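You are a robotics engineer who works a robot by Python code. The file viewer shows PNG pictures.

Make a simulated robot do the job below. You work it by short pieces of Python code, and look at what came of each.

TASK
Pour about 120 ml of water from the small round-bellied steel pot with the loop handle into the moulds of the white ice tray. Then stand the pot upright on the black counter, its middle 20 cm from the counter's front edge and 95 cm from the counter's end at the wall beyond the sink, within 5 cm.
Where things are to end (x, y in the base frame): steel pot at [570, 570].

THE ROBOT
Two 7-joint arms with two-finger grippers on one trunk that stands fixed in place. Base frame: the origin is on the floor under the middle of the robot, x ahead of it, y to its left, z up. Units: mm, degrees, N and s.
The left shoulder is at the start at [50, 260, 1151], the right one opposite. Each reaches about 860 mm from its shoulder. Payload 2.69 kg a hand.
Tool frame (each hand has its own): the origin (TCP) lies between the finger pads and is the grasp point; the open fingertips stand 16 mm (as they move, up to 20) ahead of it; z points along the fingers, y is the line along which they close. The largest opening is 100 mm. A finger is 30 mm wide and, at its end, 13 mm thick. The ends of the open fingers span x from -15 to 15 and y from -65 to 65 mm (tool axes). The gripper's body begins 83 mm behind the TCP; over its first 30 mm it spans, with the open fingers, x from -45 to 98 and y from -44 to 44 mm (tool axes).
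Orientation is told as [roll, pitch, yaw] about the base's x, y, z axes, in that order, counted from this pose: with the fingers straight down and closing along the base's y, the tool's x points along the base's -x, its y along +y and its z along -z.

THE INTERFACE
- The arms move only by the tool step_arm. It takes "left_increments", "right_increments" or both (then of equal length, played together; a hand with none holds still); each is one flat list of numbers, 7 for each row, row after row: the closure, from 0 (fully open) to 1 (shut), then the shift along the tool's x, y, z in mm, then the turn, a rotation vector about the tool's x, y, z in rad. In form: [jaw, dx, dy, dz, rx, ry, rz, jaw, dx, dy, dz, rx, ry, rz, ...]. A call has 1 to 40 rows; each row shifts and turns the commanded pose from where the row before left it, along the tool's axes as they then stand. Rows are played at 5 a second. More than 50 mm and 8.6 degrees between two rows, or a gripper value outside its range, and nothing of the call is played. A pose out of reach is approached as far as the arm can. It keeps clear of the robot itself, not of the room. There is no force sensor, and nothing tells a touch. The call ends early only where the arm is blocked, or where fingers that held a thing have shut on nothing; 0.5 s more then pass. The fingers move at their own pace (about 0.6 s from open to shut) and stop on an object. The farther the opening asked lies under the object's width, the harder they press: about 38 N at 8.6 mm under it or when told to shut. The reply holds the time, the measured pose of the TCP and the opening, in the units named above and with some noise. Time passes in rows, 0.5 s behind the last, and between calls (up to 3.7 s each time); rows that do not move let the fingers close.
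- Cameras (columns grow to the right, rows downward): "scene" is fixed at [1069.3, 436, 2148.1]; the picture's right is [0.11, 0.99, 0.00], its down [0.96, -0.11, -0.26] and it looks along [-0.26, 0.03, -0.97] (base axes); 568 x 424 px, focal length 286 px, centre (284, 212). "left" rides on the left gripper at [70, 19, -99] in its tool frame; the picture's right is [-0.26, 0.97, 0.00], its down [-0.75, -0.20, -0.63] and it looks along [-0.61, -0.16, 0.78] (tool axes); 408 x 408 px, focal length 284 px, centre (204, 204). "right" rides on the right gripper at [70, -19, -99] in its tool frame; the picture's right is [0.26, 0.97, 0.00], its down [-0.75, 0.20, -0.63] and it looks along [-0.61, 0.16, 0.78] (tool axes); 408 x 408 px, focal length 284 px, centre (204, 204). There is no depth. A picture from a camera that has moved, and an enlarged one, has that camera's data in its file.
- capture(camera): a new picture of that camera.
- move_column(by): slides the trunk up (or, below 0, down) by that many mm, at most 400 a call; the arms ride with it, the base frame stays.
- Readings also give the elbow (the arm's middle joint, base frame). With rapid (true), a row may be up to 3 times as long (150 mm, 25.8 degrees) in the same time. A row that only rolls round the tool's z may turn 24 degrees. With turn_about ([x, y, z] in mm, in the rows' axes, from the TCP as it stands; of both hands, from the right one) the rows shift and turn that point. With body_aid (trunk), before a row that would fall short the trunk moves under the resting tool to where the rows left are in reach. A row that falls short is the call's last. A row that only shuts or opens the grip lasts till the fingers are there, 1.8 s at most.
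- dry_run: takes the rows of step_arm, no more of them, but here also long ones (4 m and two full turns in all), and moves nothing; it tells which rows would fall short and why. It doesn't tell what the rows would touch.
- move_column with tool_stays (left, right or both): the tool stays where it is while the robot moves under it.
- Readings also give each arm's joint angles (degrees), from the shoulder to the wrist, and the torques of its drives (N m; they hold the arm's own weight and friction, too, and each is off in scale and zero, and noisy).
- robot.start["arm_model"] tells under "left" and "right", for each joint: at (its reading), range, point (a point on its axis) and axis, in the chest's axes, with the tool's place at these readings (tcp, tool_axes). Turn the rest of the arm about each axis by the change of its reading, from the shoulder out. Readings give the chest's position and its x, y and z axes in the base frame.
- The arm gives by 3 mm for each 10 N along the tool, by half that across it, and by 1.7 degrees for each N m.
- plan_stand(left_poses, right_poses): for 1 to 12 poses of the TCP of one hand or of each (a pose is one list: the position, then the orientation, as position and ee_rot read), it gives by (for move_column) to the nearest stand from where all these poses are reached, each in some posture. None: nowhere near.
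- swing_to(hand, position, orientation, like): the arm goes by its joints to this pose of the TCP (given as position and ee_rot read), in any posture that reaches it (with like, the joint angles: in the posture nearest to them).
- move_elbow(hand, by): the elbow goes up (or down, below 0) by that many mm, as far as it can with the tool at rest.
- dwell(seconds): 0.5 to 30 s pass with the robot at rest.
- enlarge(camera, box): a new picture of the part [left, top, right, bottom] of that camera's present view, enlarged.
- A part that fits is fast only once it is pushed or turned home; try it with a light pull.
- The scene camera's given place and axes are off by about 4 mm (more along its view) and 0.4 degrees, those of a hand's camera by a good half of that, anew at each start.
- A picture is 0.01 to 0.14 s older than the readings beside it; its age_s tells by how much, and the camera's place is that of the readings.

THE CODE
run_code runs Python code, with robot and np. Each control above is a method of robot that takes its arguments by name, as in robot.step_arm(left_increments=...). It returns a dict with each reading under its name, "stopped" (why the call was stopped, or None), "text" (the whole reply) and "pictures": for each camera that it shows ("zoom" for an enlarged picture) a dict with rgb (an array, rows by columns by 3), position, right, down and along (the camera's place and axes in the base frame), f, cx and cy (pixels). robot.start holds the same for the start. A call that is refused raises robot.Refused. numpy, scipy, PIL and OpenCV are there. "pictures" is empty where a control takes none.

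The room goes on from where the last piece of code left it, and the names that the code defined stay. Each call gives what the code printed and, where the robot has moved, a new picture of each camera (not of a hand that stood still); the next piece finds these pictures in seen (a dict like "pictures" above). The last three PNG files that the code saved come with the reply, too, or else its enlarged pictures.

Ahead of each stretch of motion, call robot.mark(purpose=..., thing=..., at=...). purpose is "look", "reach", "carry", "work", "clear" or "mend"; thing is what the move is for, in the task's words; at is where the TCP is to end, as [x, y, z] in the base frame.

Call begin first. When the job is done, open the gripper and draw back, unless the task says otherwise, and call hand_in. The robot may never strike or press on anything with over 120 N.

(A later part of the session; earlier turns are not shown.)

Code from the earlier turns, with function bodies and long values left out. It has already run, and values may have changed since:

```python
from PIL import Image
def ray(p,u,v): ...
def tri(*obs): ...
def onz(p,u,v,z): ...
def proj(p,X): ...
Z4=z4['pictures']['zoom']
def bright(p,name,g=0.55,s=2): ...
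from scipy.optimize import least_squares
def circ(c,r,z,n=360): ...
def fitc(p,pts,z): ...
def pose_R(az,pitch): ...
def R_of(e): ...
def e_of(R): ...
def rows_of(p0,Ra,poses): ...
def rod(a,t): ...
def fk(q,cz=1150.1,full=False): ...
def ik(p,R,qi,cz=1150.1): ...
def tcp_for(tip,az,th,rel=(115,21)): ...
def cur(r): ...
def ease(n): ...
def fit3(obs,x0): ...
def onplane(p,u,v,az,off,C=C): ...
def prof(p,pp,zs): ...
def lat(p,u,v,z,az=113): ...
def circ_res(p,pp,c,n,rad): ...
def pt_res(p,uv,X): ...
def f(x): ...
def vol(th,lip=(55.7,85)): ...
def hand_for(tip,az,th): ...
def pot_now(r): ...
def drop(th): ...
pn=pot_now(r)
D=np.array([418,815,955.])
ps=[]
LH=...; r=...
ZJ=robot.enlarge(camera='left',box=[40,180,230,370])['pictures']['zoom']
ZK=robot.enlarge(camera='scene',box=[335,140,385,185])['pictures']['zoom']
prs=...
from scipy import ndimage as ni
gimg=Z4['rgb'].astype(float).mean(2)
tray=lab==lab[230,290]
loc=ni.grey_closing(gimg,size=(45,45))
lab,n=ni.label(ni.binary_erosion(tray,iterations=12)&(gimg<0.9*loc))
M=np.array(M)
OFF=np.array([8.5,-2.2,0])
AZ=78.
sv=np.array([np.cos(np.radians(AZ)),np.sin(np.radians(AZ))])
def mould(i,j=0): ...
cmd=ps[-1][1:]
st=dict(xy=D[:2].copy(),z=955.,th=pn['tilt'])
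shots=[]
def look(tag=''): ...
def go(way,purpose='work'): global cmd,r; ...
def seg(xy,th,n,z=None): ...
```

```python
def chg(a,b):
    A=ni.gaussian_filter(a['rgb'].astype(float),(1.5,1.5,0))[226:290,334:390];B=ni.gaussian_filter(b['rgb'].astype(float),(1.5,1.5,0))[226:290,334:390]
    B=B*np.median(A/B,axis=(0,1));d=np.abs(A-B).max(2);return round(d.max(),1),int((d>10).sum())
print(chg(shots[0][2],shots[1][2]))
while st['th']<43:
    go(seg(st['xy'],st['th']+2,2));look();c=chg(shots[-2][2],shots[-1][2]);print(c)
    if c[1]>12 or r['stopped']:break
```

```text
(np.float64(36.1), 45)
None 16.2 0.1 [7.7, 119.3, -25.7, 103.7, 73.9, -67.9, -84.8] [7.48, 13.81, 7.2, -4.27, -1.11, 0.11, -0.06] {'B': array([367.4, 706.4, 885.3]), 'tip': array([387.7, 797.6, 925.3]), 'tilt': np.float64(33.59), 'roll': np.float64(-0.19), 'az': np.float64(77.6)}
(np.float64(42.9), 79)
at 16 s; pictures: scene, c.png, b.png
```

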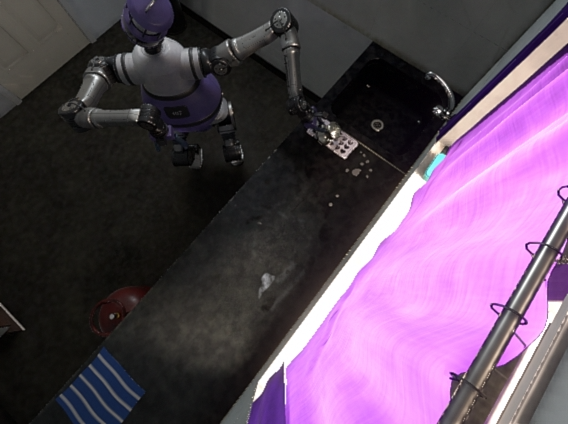

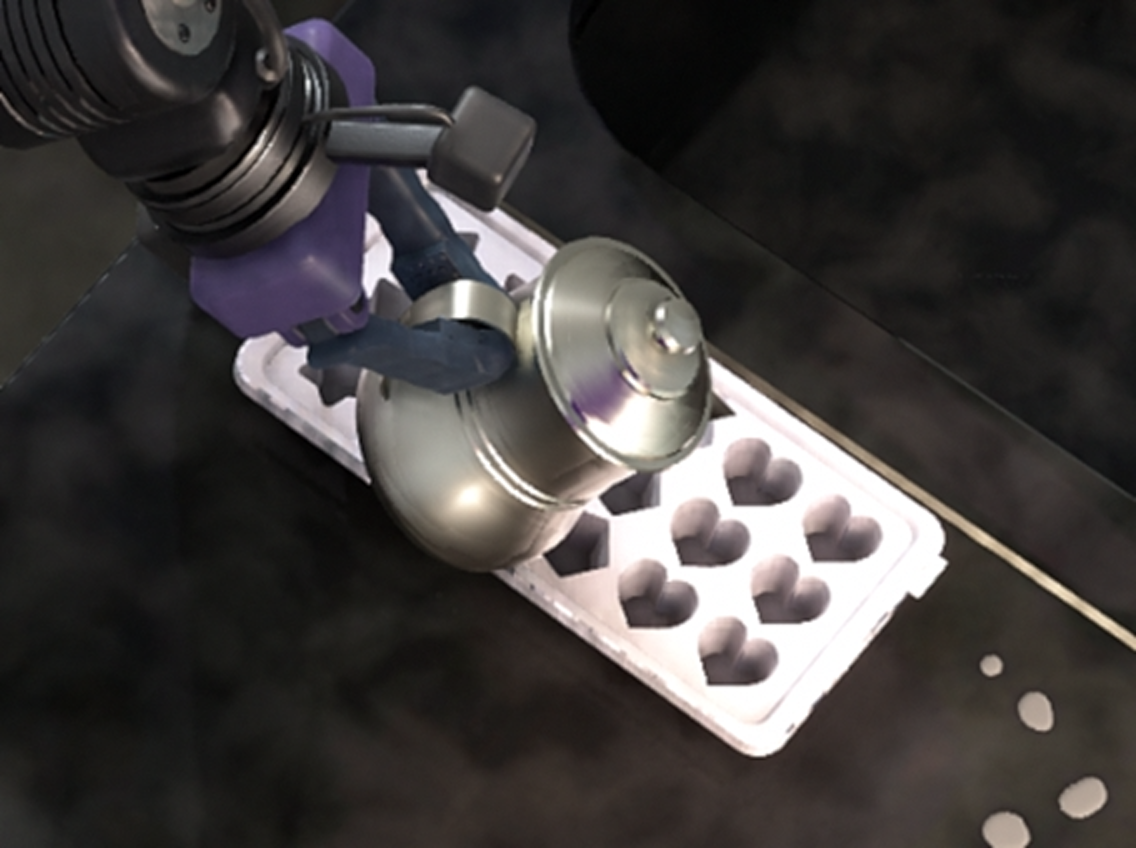

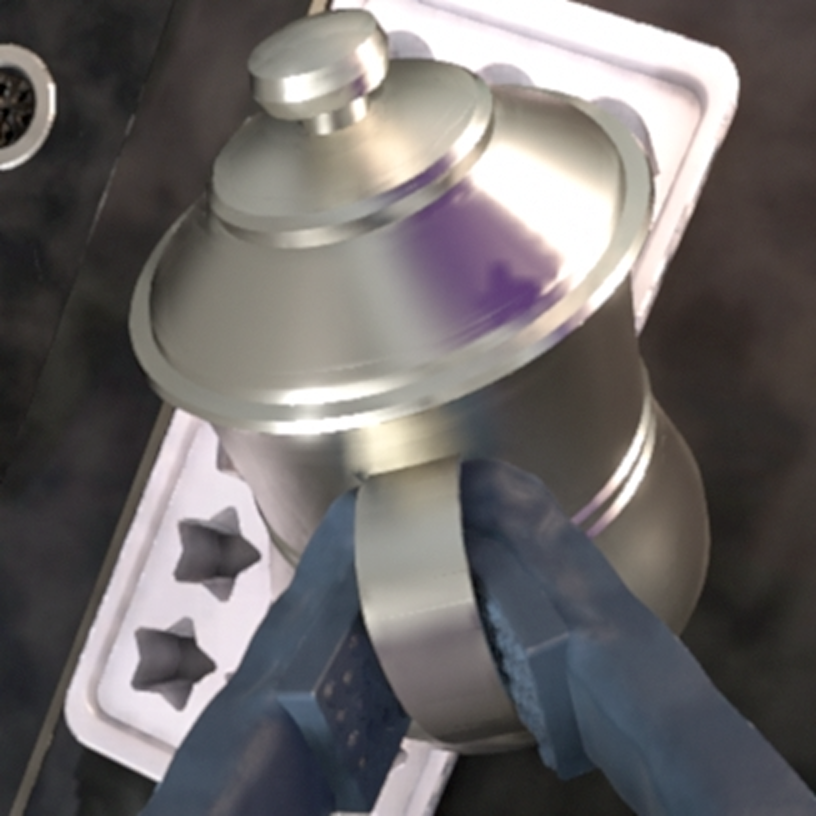

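```python
def chg(a,b):
    A=ni.gaussian_filter(a['rgb'].astype(float),(1.5,1.5,0));B=ni.gaussian_filter(b['rgb'].astype(float),(1.5,1.5,0))
    m=np.zeros(A.shape[:2],bool);m[248:290,334:390]=1;m[232:250,355:385]=1
    A=A[m];B=B[m];B=B*np.median((A/B)[A.max(1)<230],axis=0);d=np.abs(A-np.minimum(B,255)).max(1);return round(d.max(),1),int((d>10).sum())
print(chg(shots[0][2],shots[1][2]),chg(shots[1][2],shots[2][2]))
while st['th']<43:
    go(seg(st['xy'],st['th']+2,2));look();c=chg(shots[-2][2],shots[-1][2]);print(c)
    if c[1]>12 or r['stopped']:break
```

```text
(np.float64(2.1), 0) (np.float64(2.4), 0)
None 17.0 0.1 [8.3, 118.9, -25.3, 101.9, 76.9, -68.2, -88.0] [8.0, 14.0, 7.32, -4.14, -1.06, 0.05, 0.02] {'B': array([366.5, 704.7, 888. ]), 'tip': array([386.7, 797.4, 924.4]), 'tilt': np.float64(35.79), 'roll': np.float64(-0.15), 'az': np.float64(77.7)}
(np.float64(2.5), 0)
None 17.7 0.1 [8.7, 118.5, -25.0, 100.5, 79.0, -68.5, -90.2] [8.12, 14.24, 7.52, -4.03, -0.95, 0.11, -0.02] {'B': array([367.2, 703.7, 889.2]), 'tip': array([387.8, 797.4, 922.9]), 'tilt': np.float64(37.38), 'roll': np.float64(0.04), 'az': np.float64(77.5)}
(np.float64(3.2), 0)
None 18.5 0.1 [9.1, 117.8, -24.4, 98.5, 81.7, -69.1, -93.2] [7.14, 15.11, 7.56, -4.04, -0.85, 0.12, -0.01] {'B': array([366.8, 701.7, 890.9]), 'tip': array([387.5, 796.7, 920.4]), 'tilt': np.float64(39.88), 'roll': np.float64(0.25), 'az': np.float64(77.6)}
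(np.float64(2.0), 0)
None 19.2 0.1 [8.5, 117.2, -23.3, 96.6, 83.7, -70.2, -95.7] [7.59, 15.03, 7.19, -3.63, -0.97, 0.33, 0.04] {'B': array([366.9, 701.7, 891.2]), 'tip': array([388.1, 797.5, 917.8]), 'tilt': np.float64(41.59), 'roll': np.float64(-0.23), 'az': np.float64(77.5)}
(np.float64(1.7), 0)
None 19.8 0.1 [8.6, 116.4, -22.6, 94.5, 86.0, -71.0, -98.4] [8.03, 15.01, 7.67, -3.52, -0.98, 0.29, 0.06] {'B': array([367.2, 700.6, 891.4]), 'tip': array([388.5, 797.4, 914. ]), 'tilt': np.float64(43.88), 'roll': np.float64(-0.02), 'az': np.float64(77.6)}
(np.float64(1.1), 0)
at 20 s; pictures: scene, left, c.png, b.png
```

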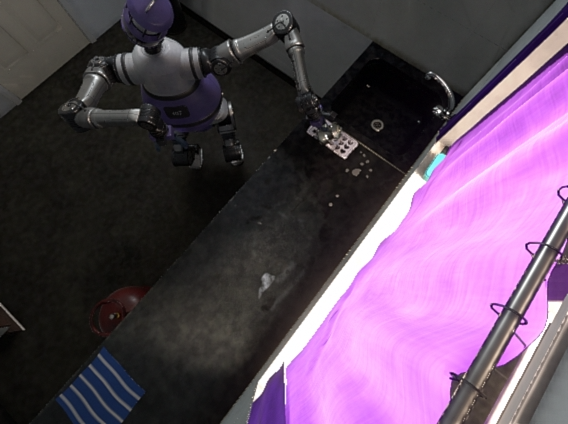

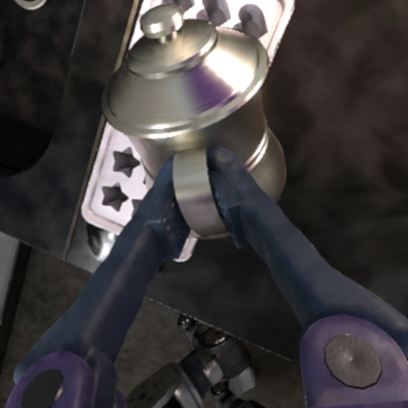

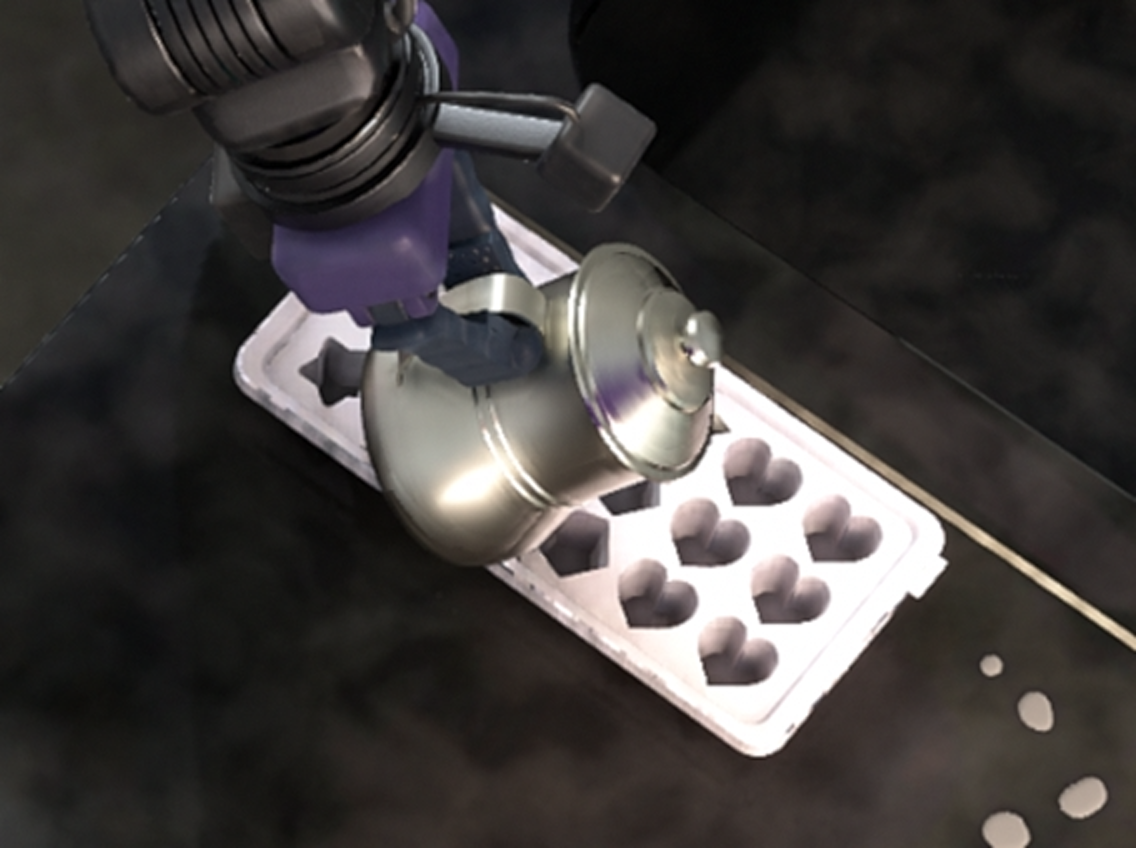

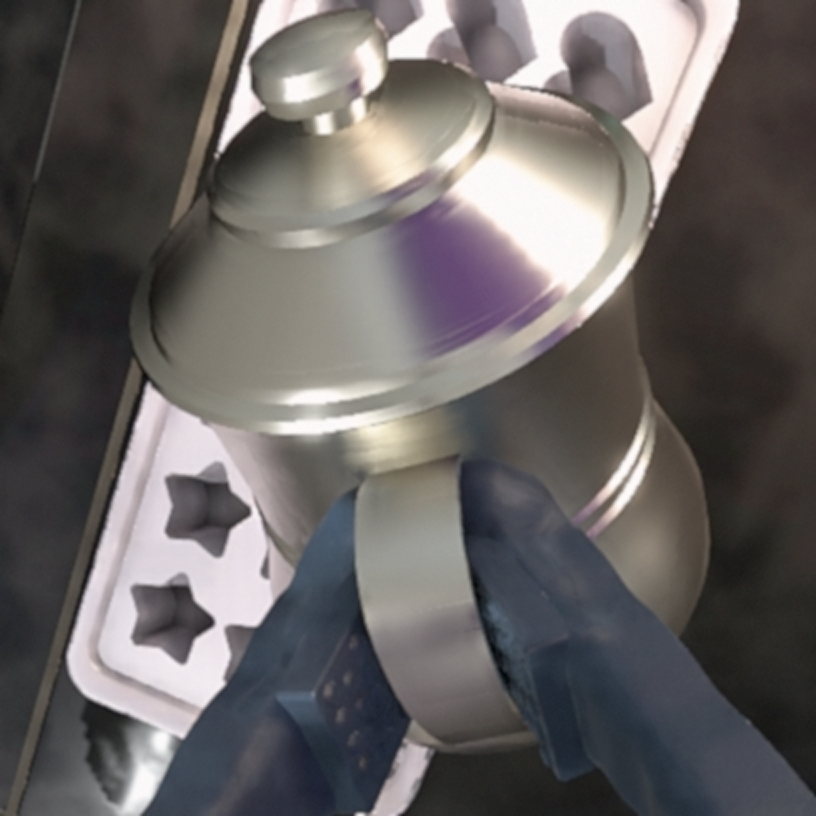

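```python
a=robot.enlarge(camera='scene',box=[328,124,356,148])['pictures']['zoom'];bright(a,'a.png',1.2)
b=robot.enlarge(camera='left',box=[60,195,150,285])['pictures']['zoom'];bright(b,'b.png',0.8)
print(onz(b,204,240,820),b['position'])
```

```text
[216.6 682.4 820. ] [ 395.2  719.4 1094.8]
at 20 s; pictures: a.png, b.png
```

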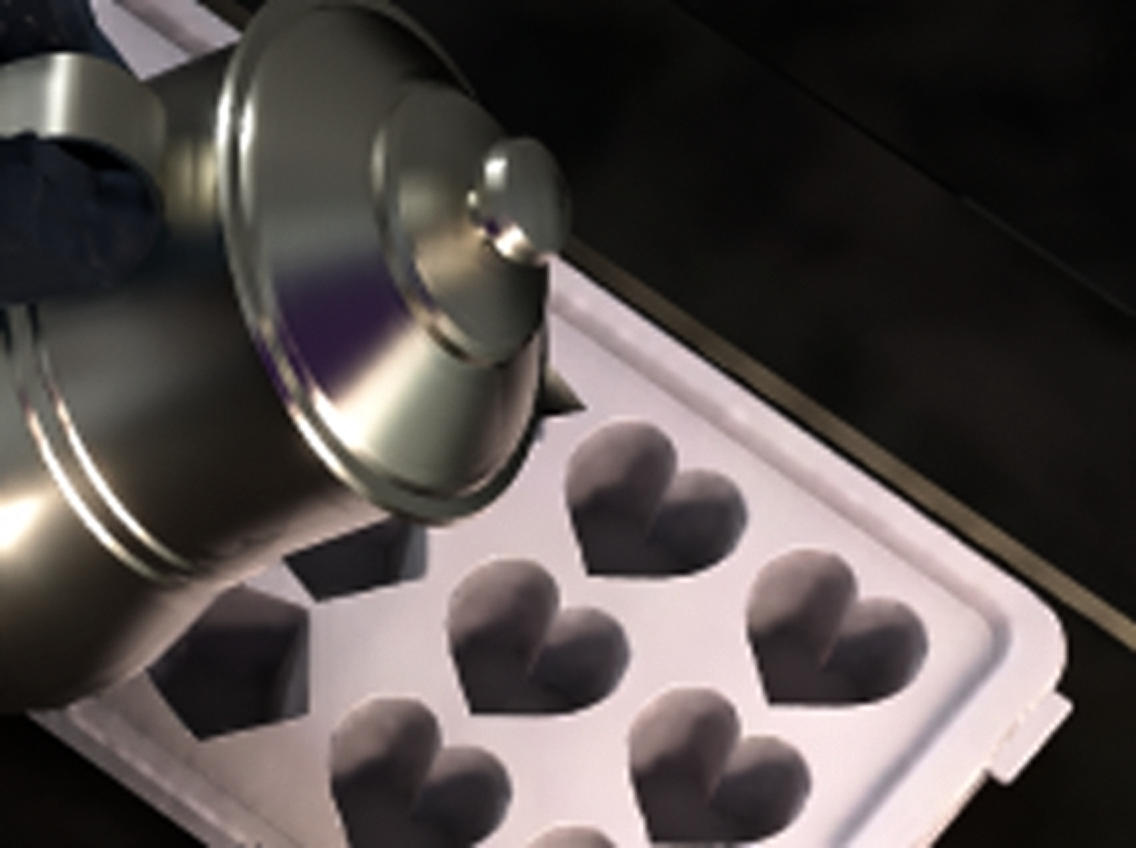

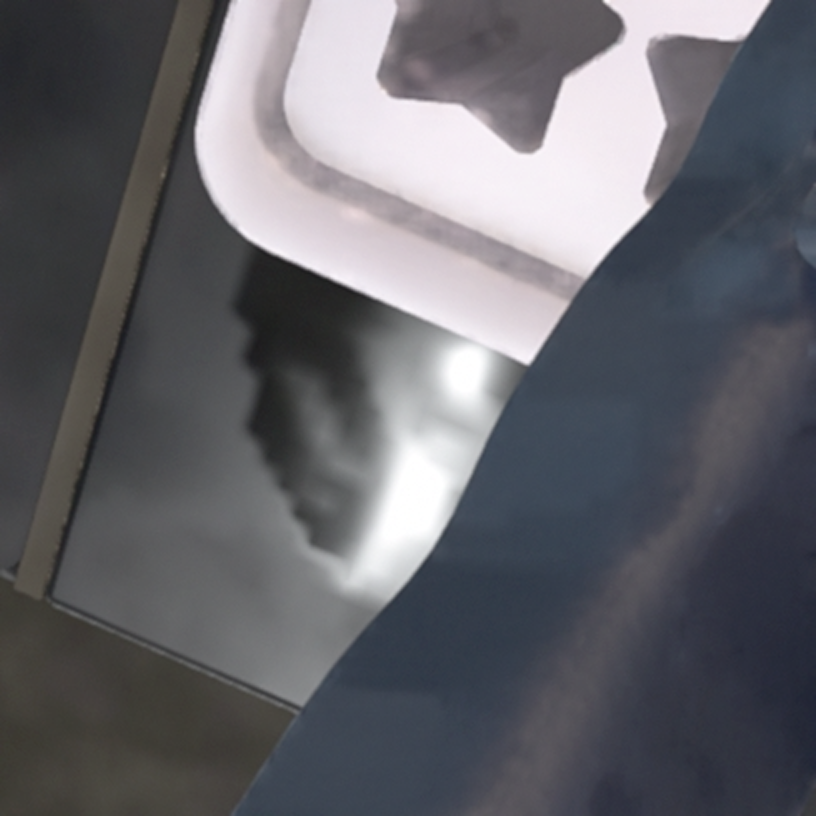

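```python
while st['th']<51:
    go(seg(st['xy'],st['th']+2,2));look();c=chg(shots[-2][2],shots[-1][2]);print(c)
    if c[1]>5 or r['stopped']:break
a=robot.enlarge(camera='scene',box=[328,124,356,148])['pictures']['zoom'];bright(a,'a.png',1.0)
```

```text
None 20.6 0.1 [8.7, 115.7, -21.9, 92.8, 87.8, -71.9, -100.6] [7.52, 15.48, 7.92, -3.55, -0.86, 0.28, 0.01] {'B': array([367.7, 699.7, 894.2]), 'tip': array([388.9, 797.1, 913.9]), 'tilt': np.float64(45.58), 'roll': np.float64(0.1), 'az': np.float64(77.7)}
(np.float64(1.7), 0)
None 21.3 0.1 [8.1, 114.8, -20.6, 90.5, 89.8, -73.3, -103.2] [8.5, 15.18, 7.15, -3.36, -0.79, 0.33, 0.06] {'B': array([365.7, 700. , 893.7]), 'tip': array([387.5, 797.9, 909.7]), 'tilt': np.float64(47.69), 'roll': np.float64(-0.04), 'az': np.float64(77.5)}
(np.float64(2.7), 0)
None 22.1 0.1 [7.7, 114.0, -19.4, 88.3, 91.7, -74.5, -105.6] [7.5, 15.17, 7.73, -3.67, -0.64, 0.28, -0.01] {'B': array([366.1, 698.7, 894.8]), 'tip': array([387.8, 797.2, 907.5]), 'tilt': np.float64(49.58), 'roll': np.float64(0.17), 'az': np.float64(77.6)}
(np.float64(96.2), 80)
at 24 s; pictures: scene, left, c.png, b.png, a.png
```

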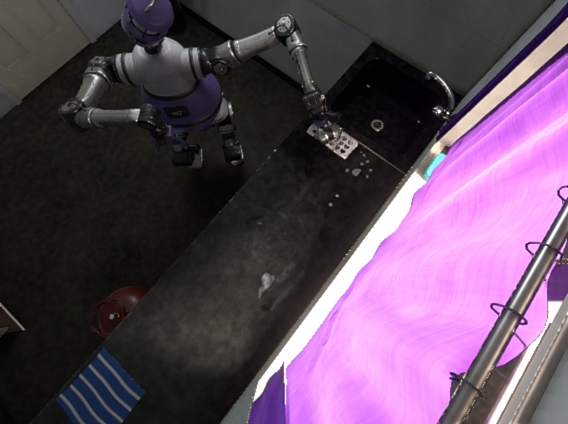

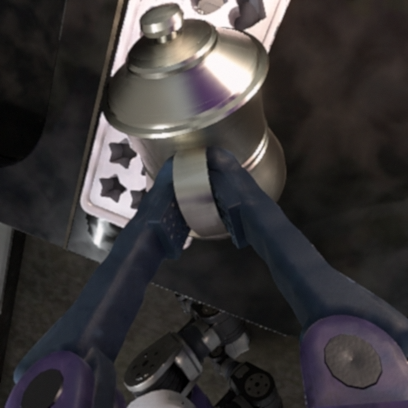

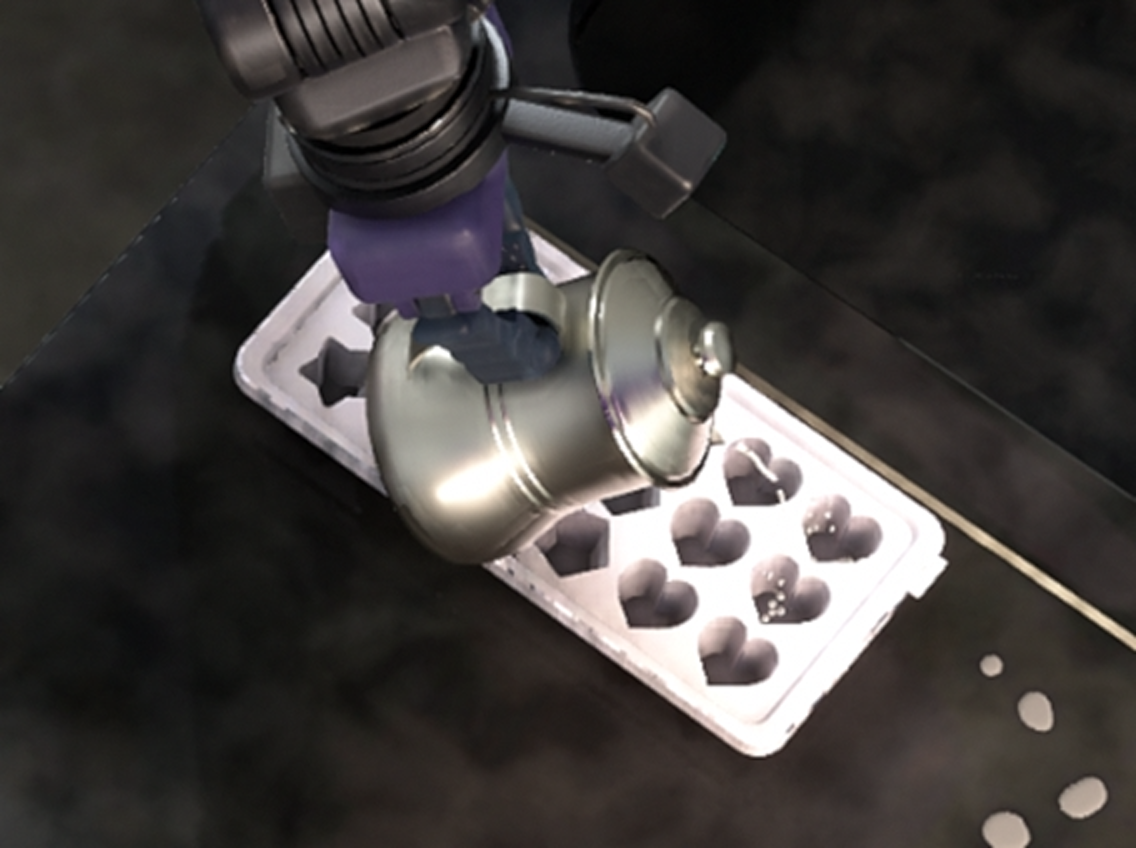

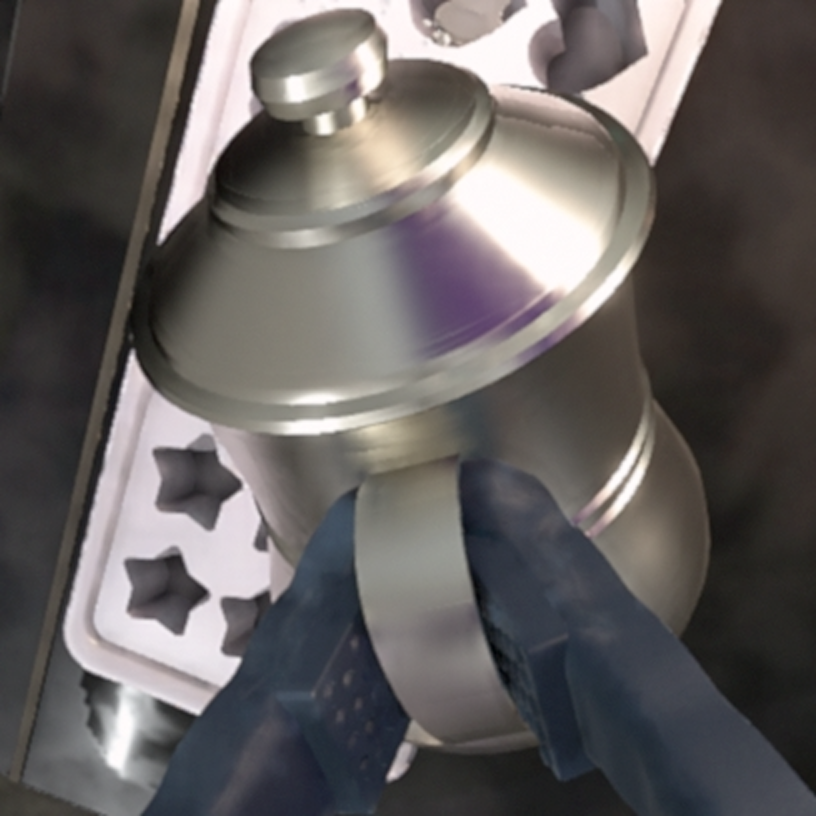

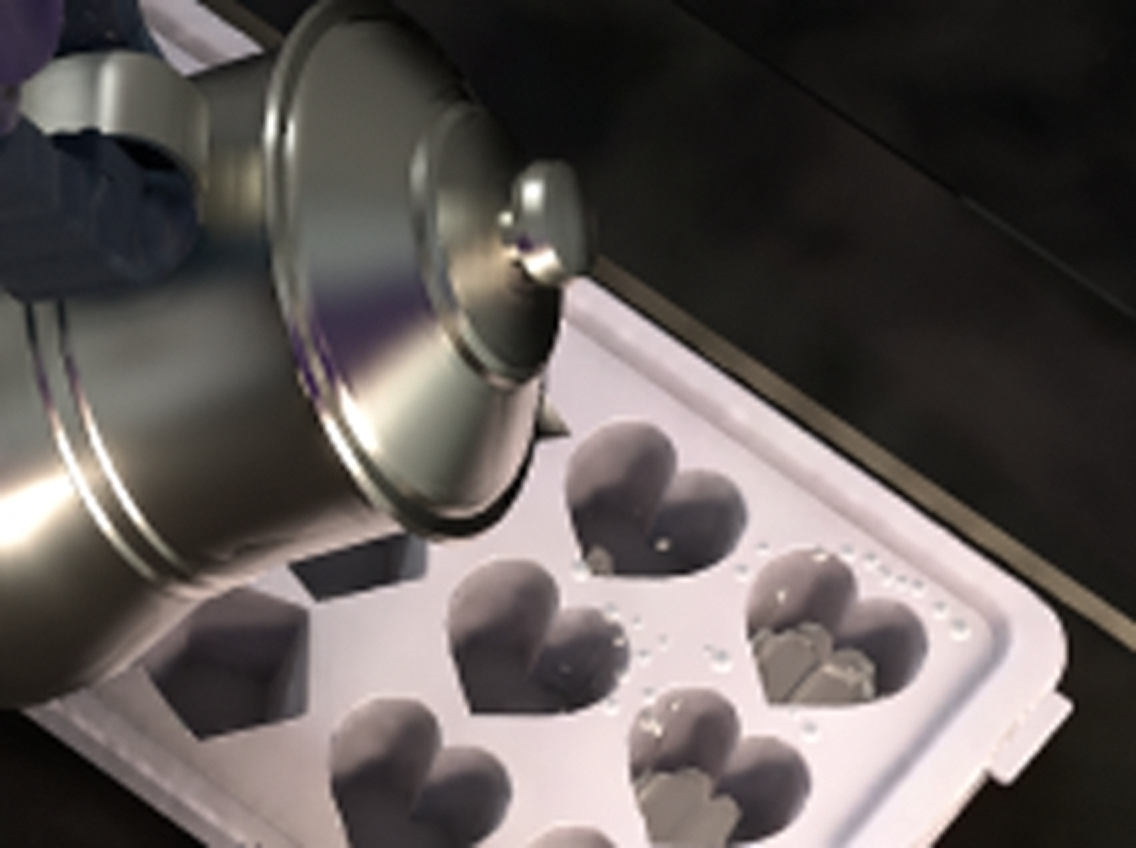

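```python
a=robot.enlarge(camera='scene',box=[326,132,364,162])['pictures']['zoom'];bright(a,'a.png',0.8);ZL=a
print(onz(shots[-1][2],790/2,540/2,845)-OFF)
im=Image.fromarray((255*(ZJ['rgb']/255.)**0.7).astype(np.uint8)).crop((60,0,240,240)).resize((810,1080),Image.BICUBIC);im.save('b.png')
b=robot.enlarge(camera='left',box=[85,125,165,215])['pictures']['zoom'];bright(b,'c.png',0.6);ZM=b
```

```text
[392.2 831.5 845. ]
at 29 s; pictures: a.png, b.png, c.png
```

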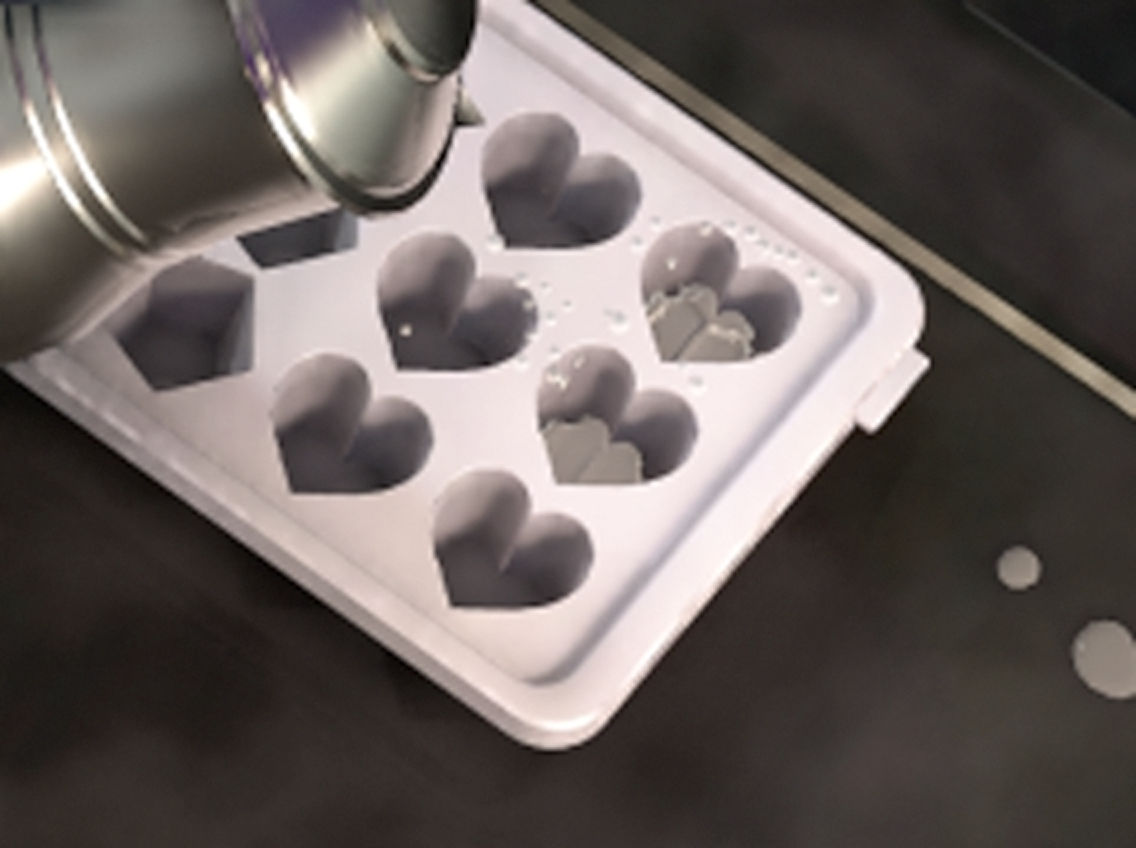

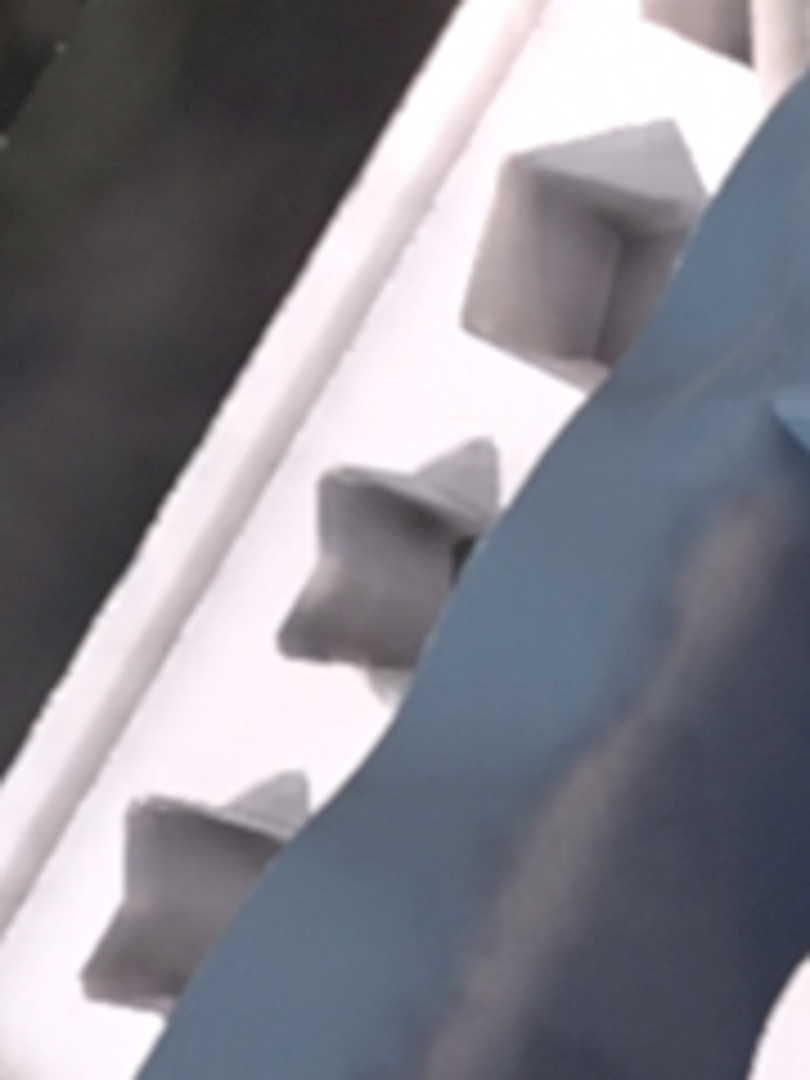

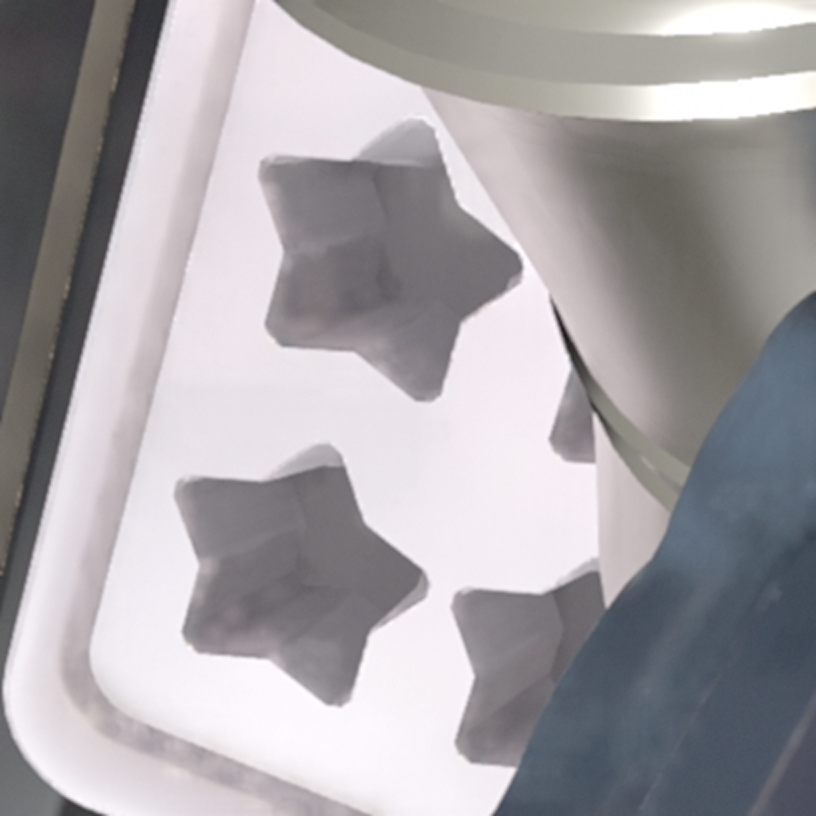

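```python
from scipy.interpolate import PchipInterpolator
def sweep(targets,th,n,L=40,lead=0.0):
    P=np.array([st['xy']]+[mould(*t)-L*sv for t in targets]);d=np.r_[0,np.cumsum(np.linalg.norm(np.diff(P,axis=0),axis=1))]
    f=PchipInterpolator(d/d[-1],P);way=[]
    for k in range(1,n+1):
        t=k/n;a=st['th']+lead*min(1,k/3)+(th-st['th']-lead)*t
        way.append((f(t),861+drop(a),a))
    return way
def look2():
    a=robot.enlarge(camera='scene',box=[304,112,364,162])['pictures']['zoom'];bright(a,'c.png',1.3)
    b=robot.enlarge(camera='left',box=[60,0,320,260])['pictures']['zoom'];bright(b,'b.png',0.8)
    c=robot.enlarge(camera='scene',box=[322,128,364,162])['pictures']['zoom'];bright(c,'a.png',0.9)
    shots.append(('',r,a,b,c))
go(sweep([(5,0),(5,0.9),(4,0.9),(4,0)],54.5,20,L=40,lead=1.2));look2()
```

```text
None 33.3 0.1 [11.2, 114.1, -20.7, 91.8, 95.1, -77.5, -104.5] [7.23, 15.53, 7.68, -3.19, -0.66, 0.33, 0.06] {'B': array([357.3, 664.4, 895.9]), 'tip': array([378.8, 763.6, 900.7]), 'tilt': np.float64(54.08), 'roll': np.float64(0.16), 'az': np.float64(77.7)}
at 36 s; pictures: scene, left, c.png, b.png, a.png
```

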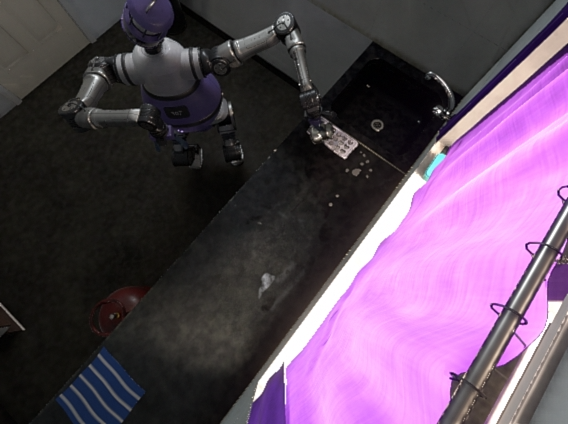

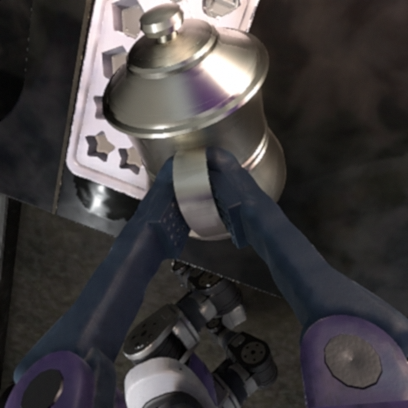

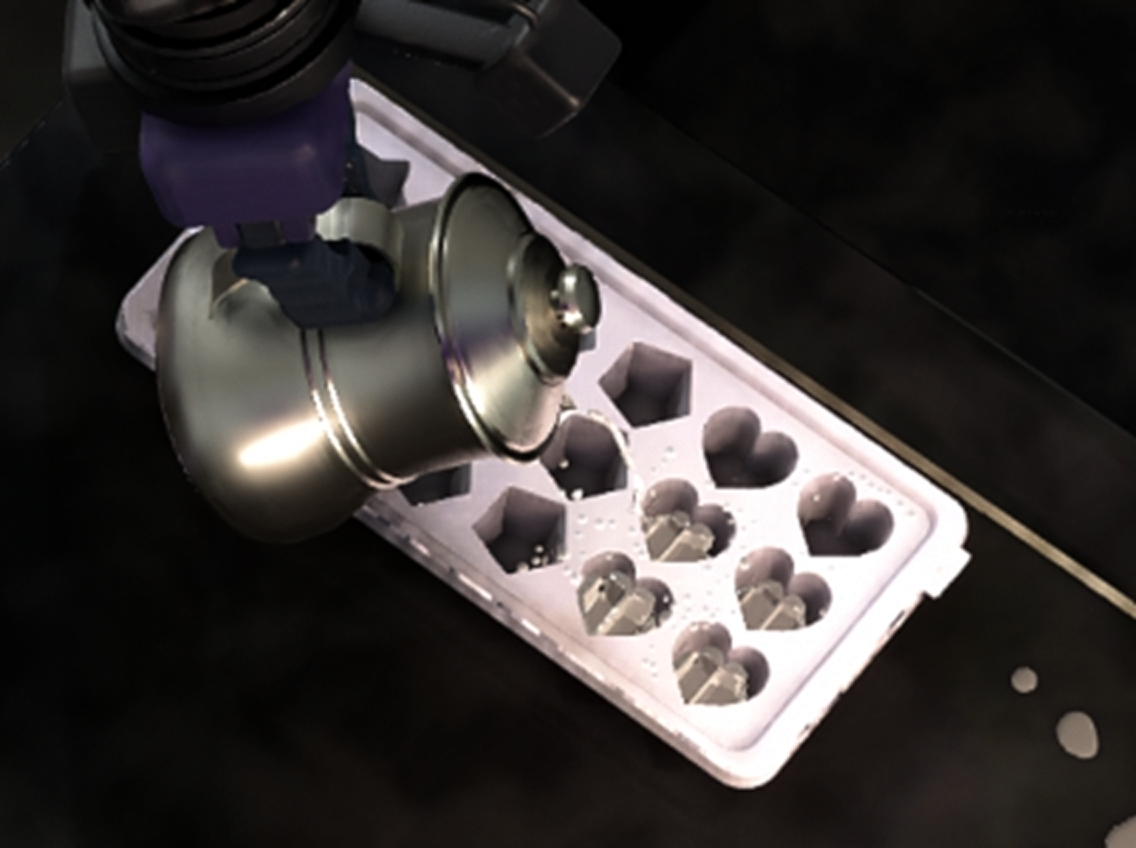

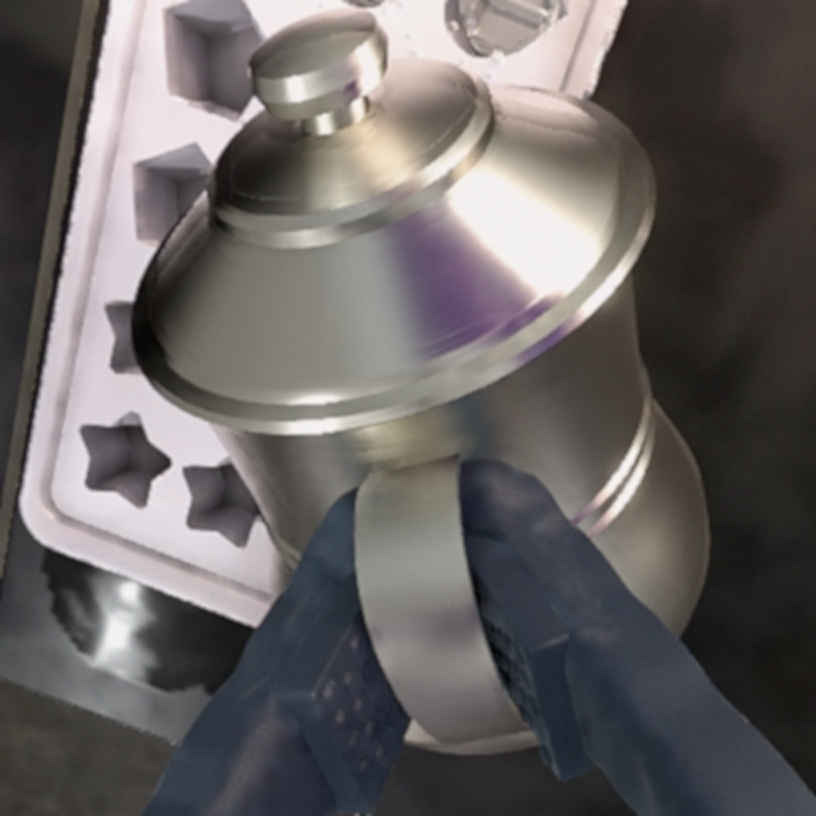

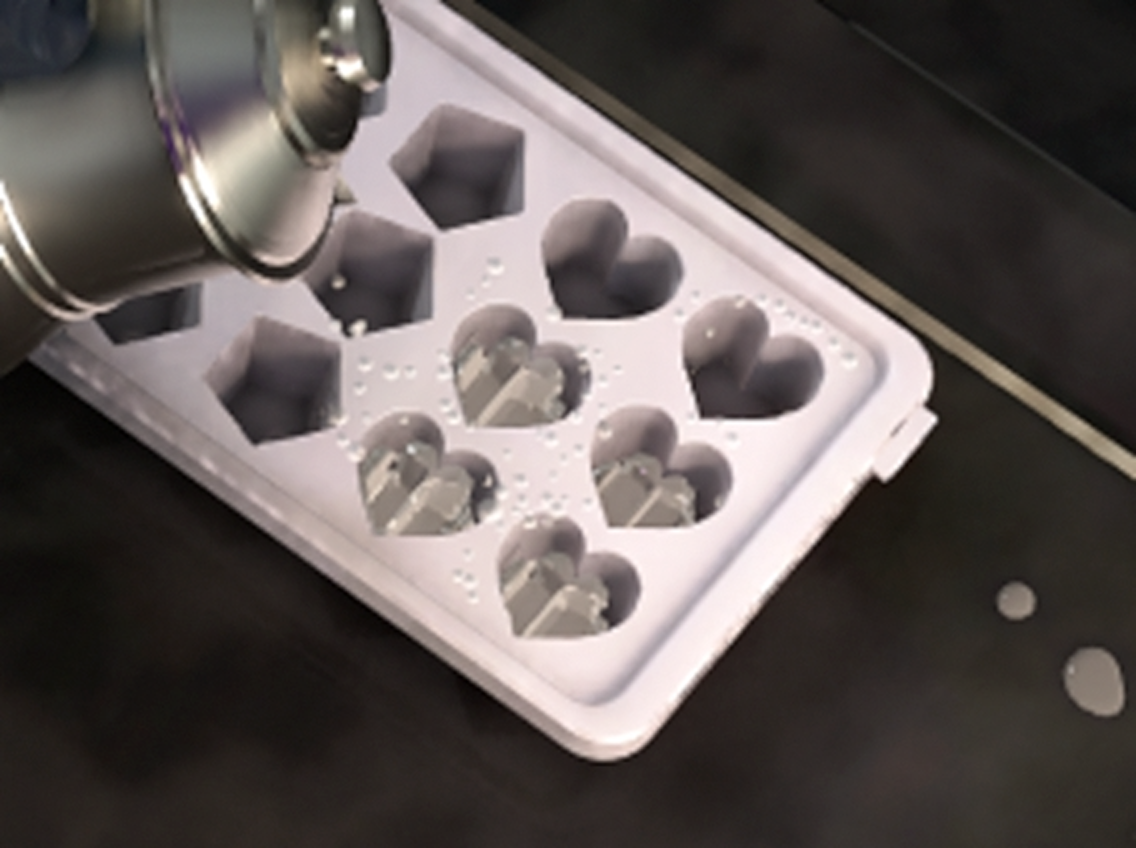

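```python
c=robot.enlarge(camera='scene',box=[322,128,364,162]);print(c['text']);c=c['pictures']['zoom'];bright(c,'a.png',0.9);ZN=c
a=robot.enlarge(camera='scene',box=[280,100,390,190])['pictures']['zoom'];bright(a,'c.png',0.55)
b=robot.enlarge(camera='left',box=[100,0,180,80])['pictures']['zoom'];bright(b,'b.png',0.9);ZO=b
```

```text
12.47 times; it has an f, cx and cy of its own
at 36 s; pictures: a.png, c.png, b.png
```

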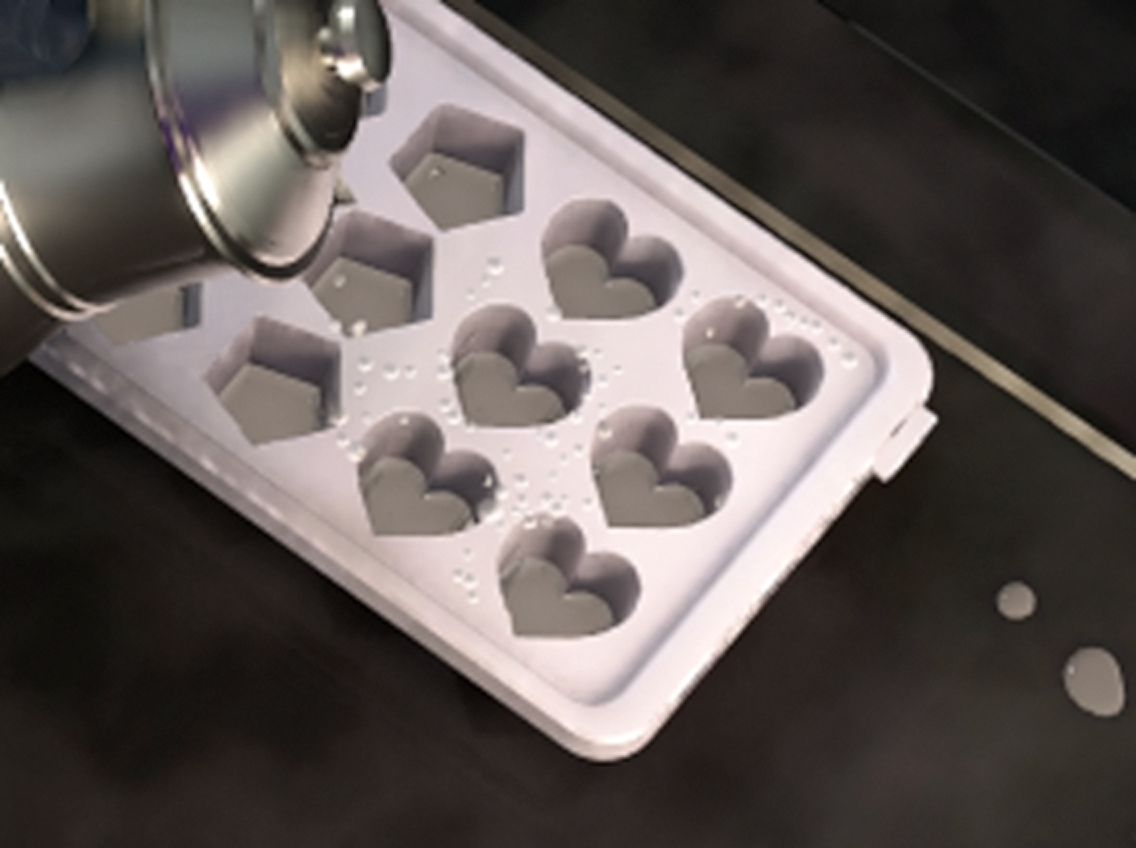

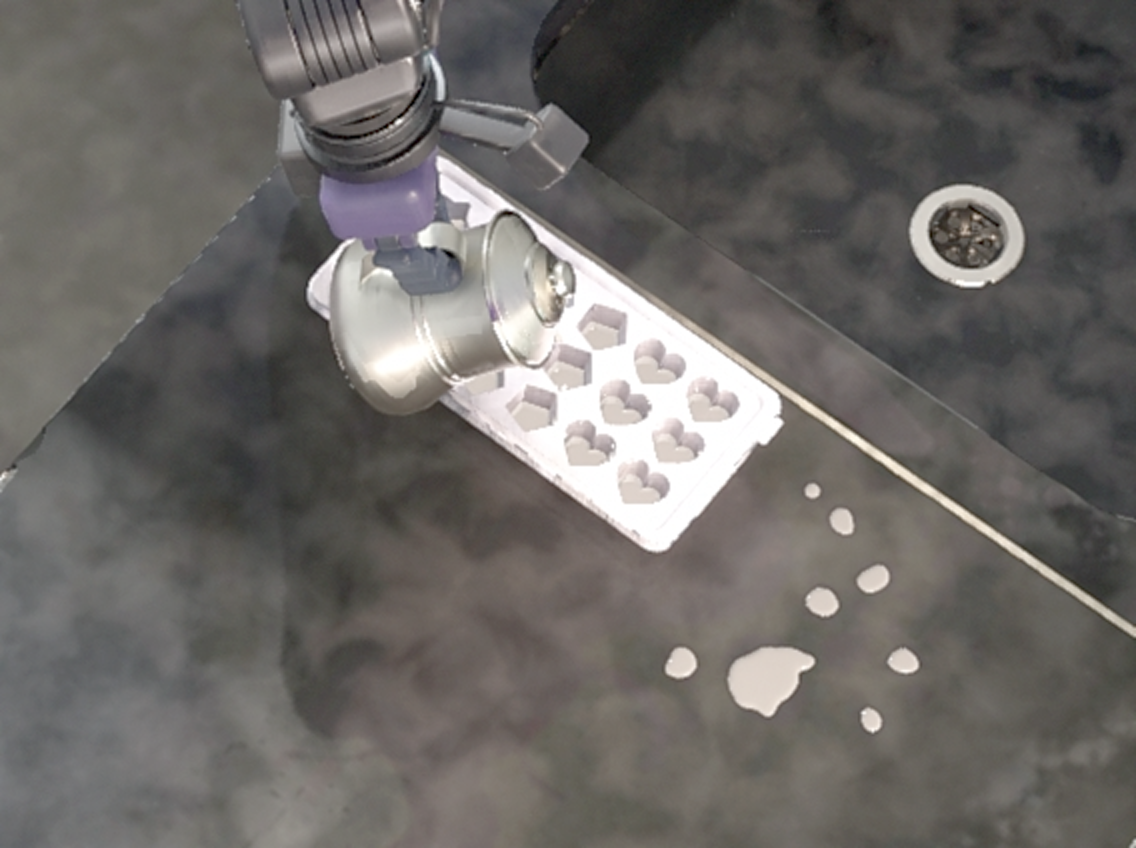

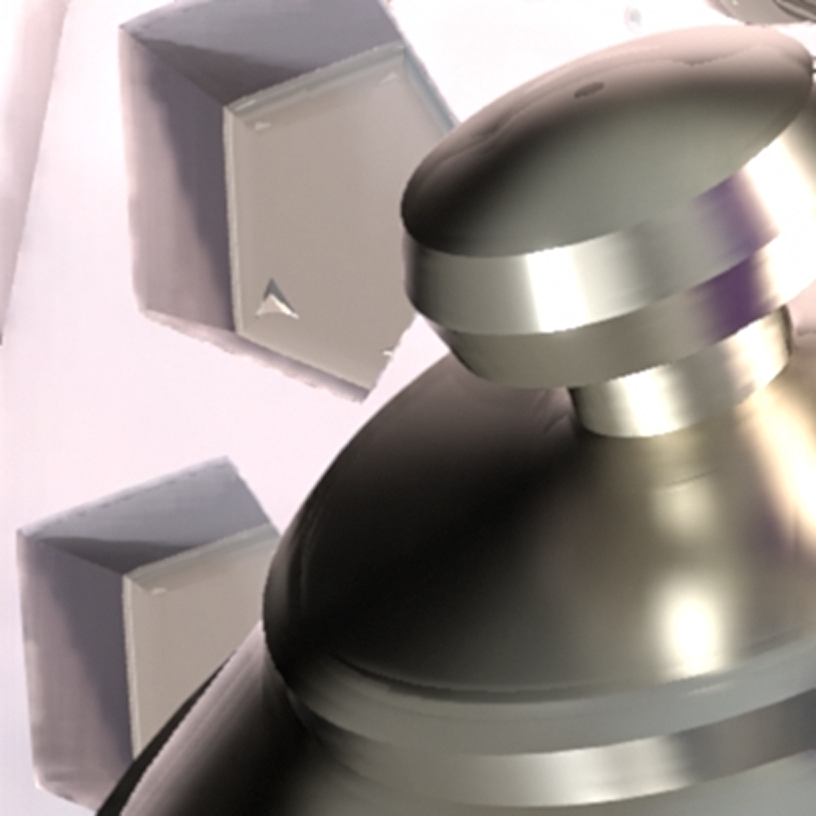

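```python
def pent(c,R,a0,z): 
    a=np.radians(a0+72*np.arange(5));return np.stack([c[0]+R*np.cos(a),c[1]+R*np.sin(a),np.full(5,z)],1)
def near(p,V,pp):
    U=proj(p,V);return np.concatenate([U[np.argmin(np.linalg.norm(U-q,axis=1))]-q for q in np.array(pp,float)])
def fit_top(p,pp,c0,z=845):
    best=min((least_squares(lambda x:near(p,pent(x[:2],x[2],x[3],z),pp),[*c0,15.5,a]) for a in (0,24,48)),key=lambda s:s.cost);return best.x,np.abs(best.fun).max()
def fit_low(p,pp,T,d0=17):
    s=least_squares(lambda x:near(p,pent(T[:2],x[0],T[3],845-x[1]),pp),[13,d0]);return s.x.round(2),np.abs(s.fun).max().round(1)
T,e=fit_top(ZO,np.array([(120,26),(139,311),(367,403)])/2,mould(3,-1));print(T,e,mould(3,-1))
print('water',fit_low(ZO,np.array([(223,108),(236,333),(405,42)])/2,T))
TJ,e=fit_top(ZJ,np.array([(508,157),(463,326),(674,117)])/4.5+[60,0],mould(2,-1));print(TJ,e)
print('bottom J',fit_low(ZJ,np.array([(622,235),(596,365)])/4.5+[60,0],TJ))
TS,e=fit_top(ZN,np.array([(390,162),(443,102),(524,128),(525,209),(444,231)])/2,mould(3,-1)+OFF[:2]);print(TS,e)
print('water scene',fit_low(ZN,np.array([(436,152),(503,175)])/2,TS))
pb=shots[-1][3]
im=Image.fromarray(pb['rgb']).crop((60,0,150,130)).resize((720,1040),Image.BICUBIC);im.save('b.png')
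```

```text
[340.99816371 802.29432418  15.7085902   44.55177502] 0.4699890821749477 [340.1 800.1]
water (array([13.19, 15.59]), np.float64(2.1))
[313.91146804 775.33296361  15.15201035  44.19482383] 0.2846867567655096
bottom J (array([11.75, 20.6 ]), np.float64(1.1))
[348.78425548 797.94819532  15.24384449 -26.90322163] 0.8772478556276155
water scene (array([12.37, 14.65]), np.float64(1.4))
at 36 s; pictures: b.png
```

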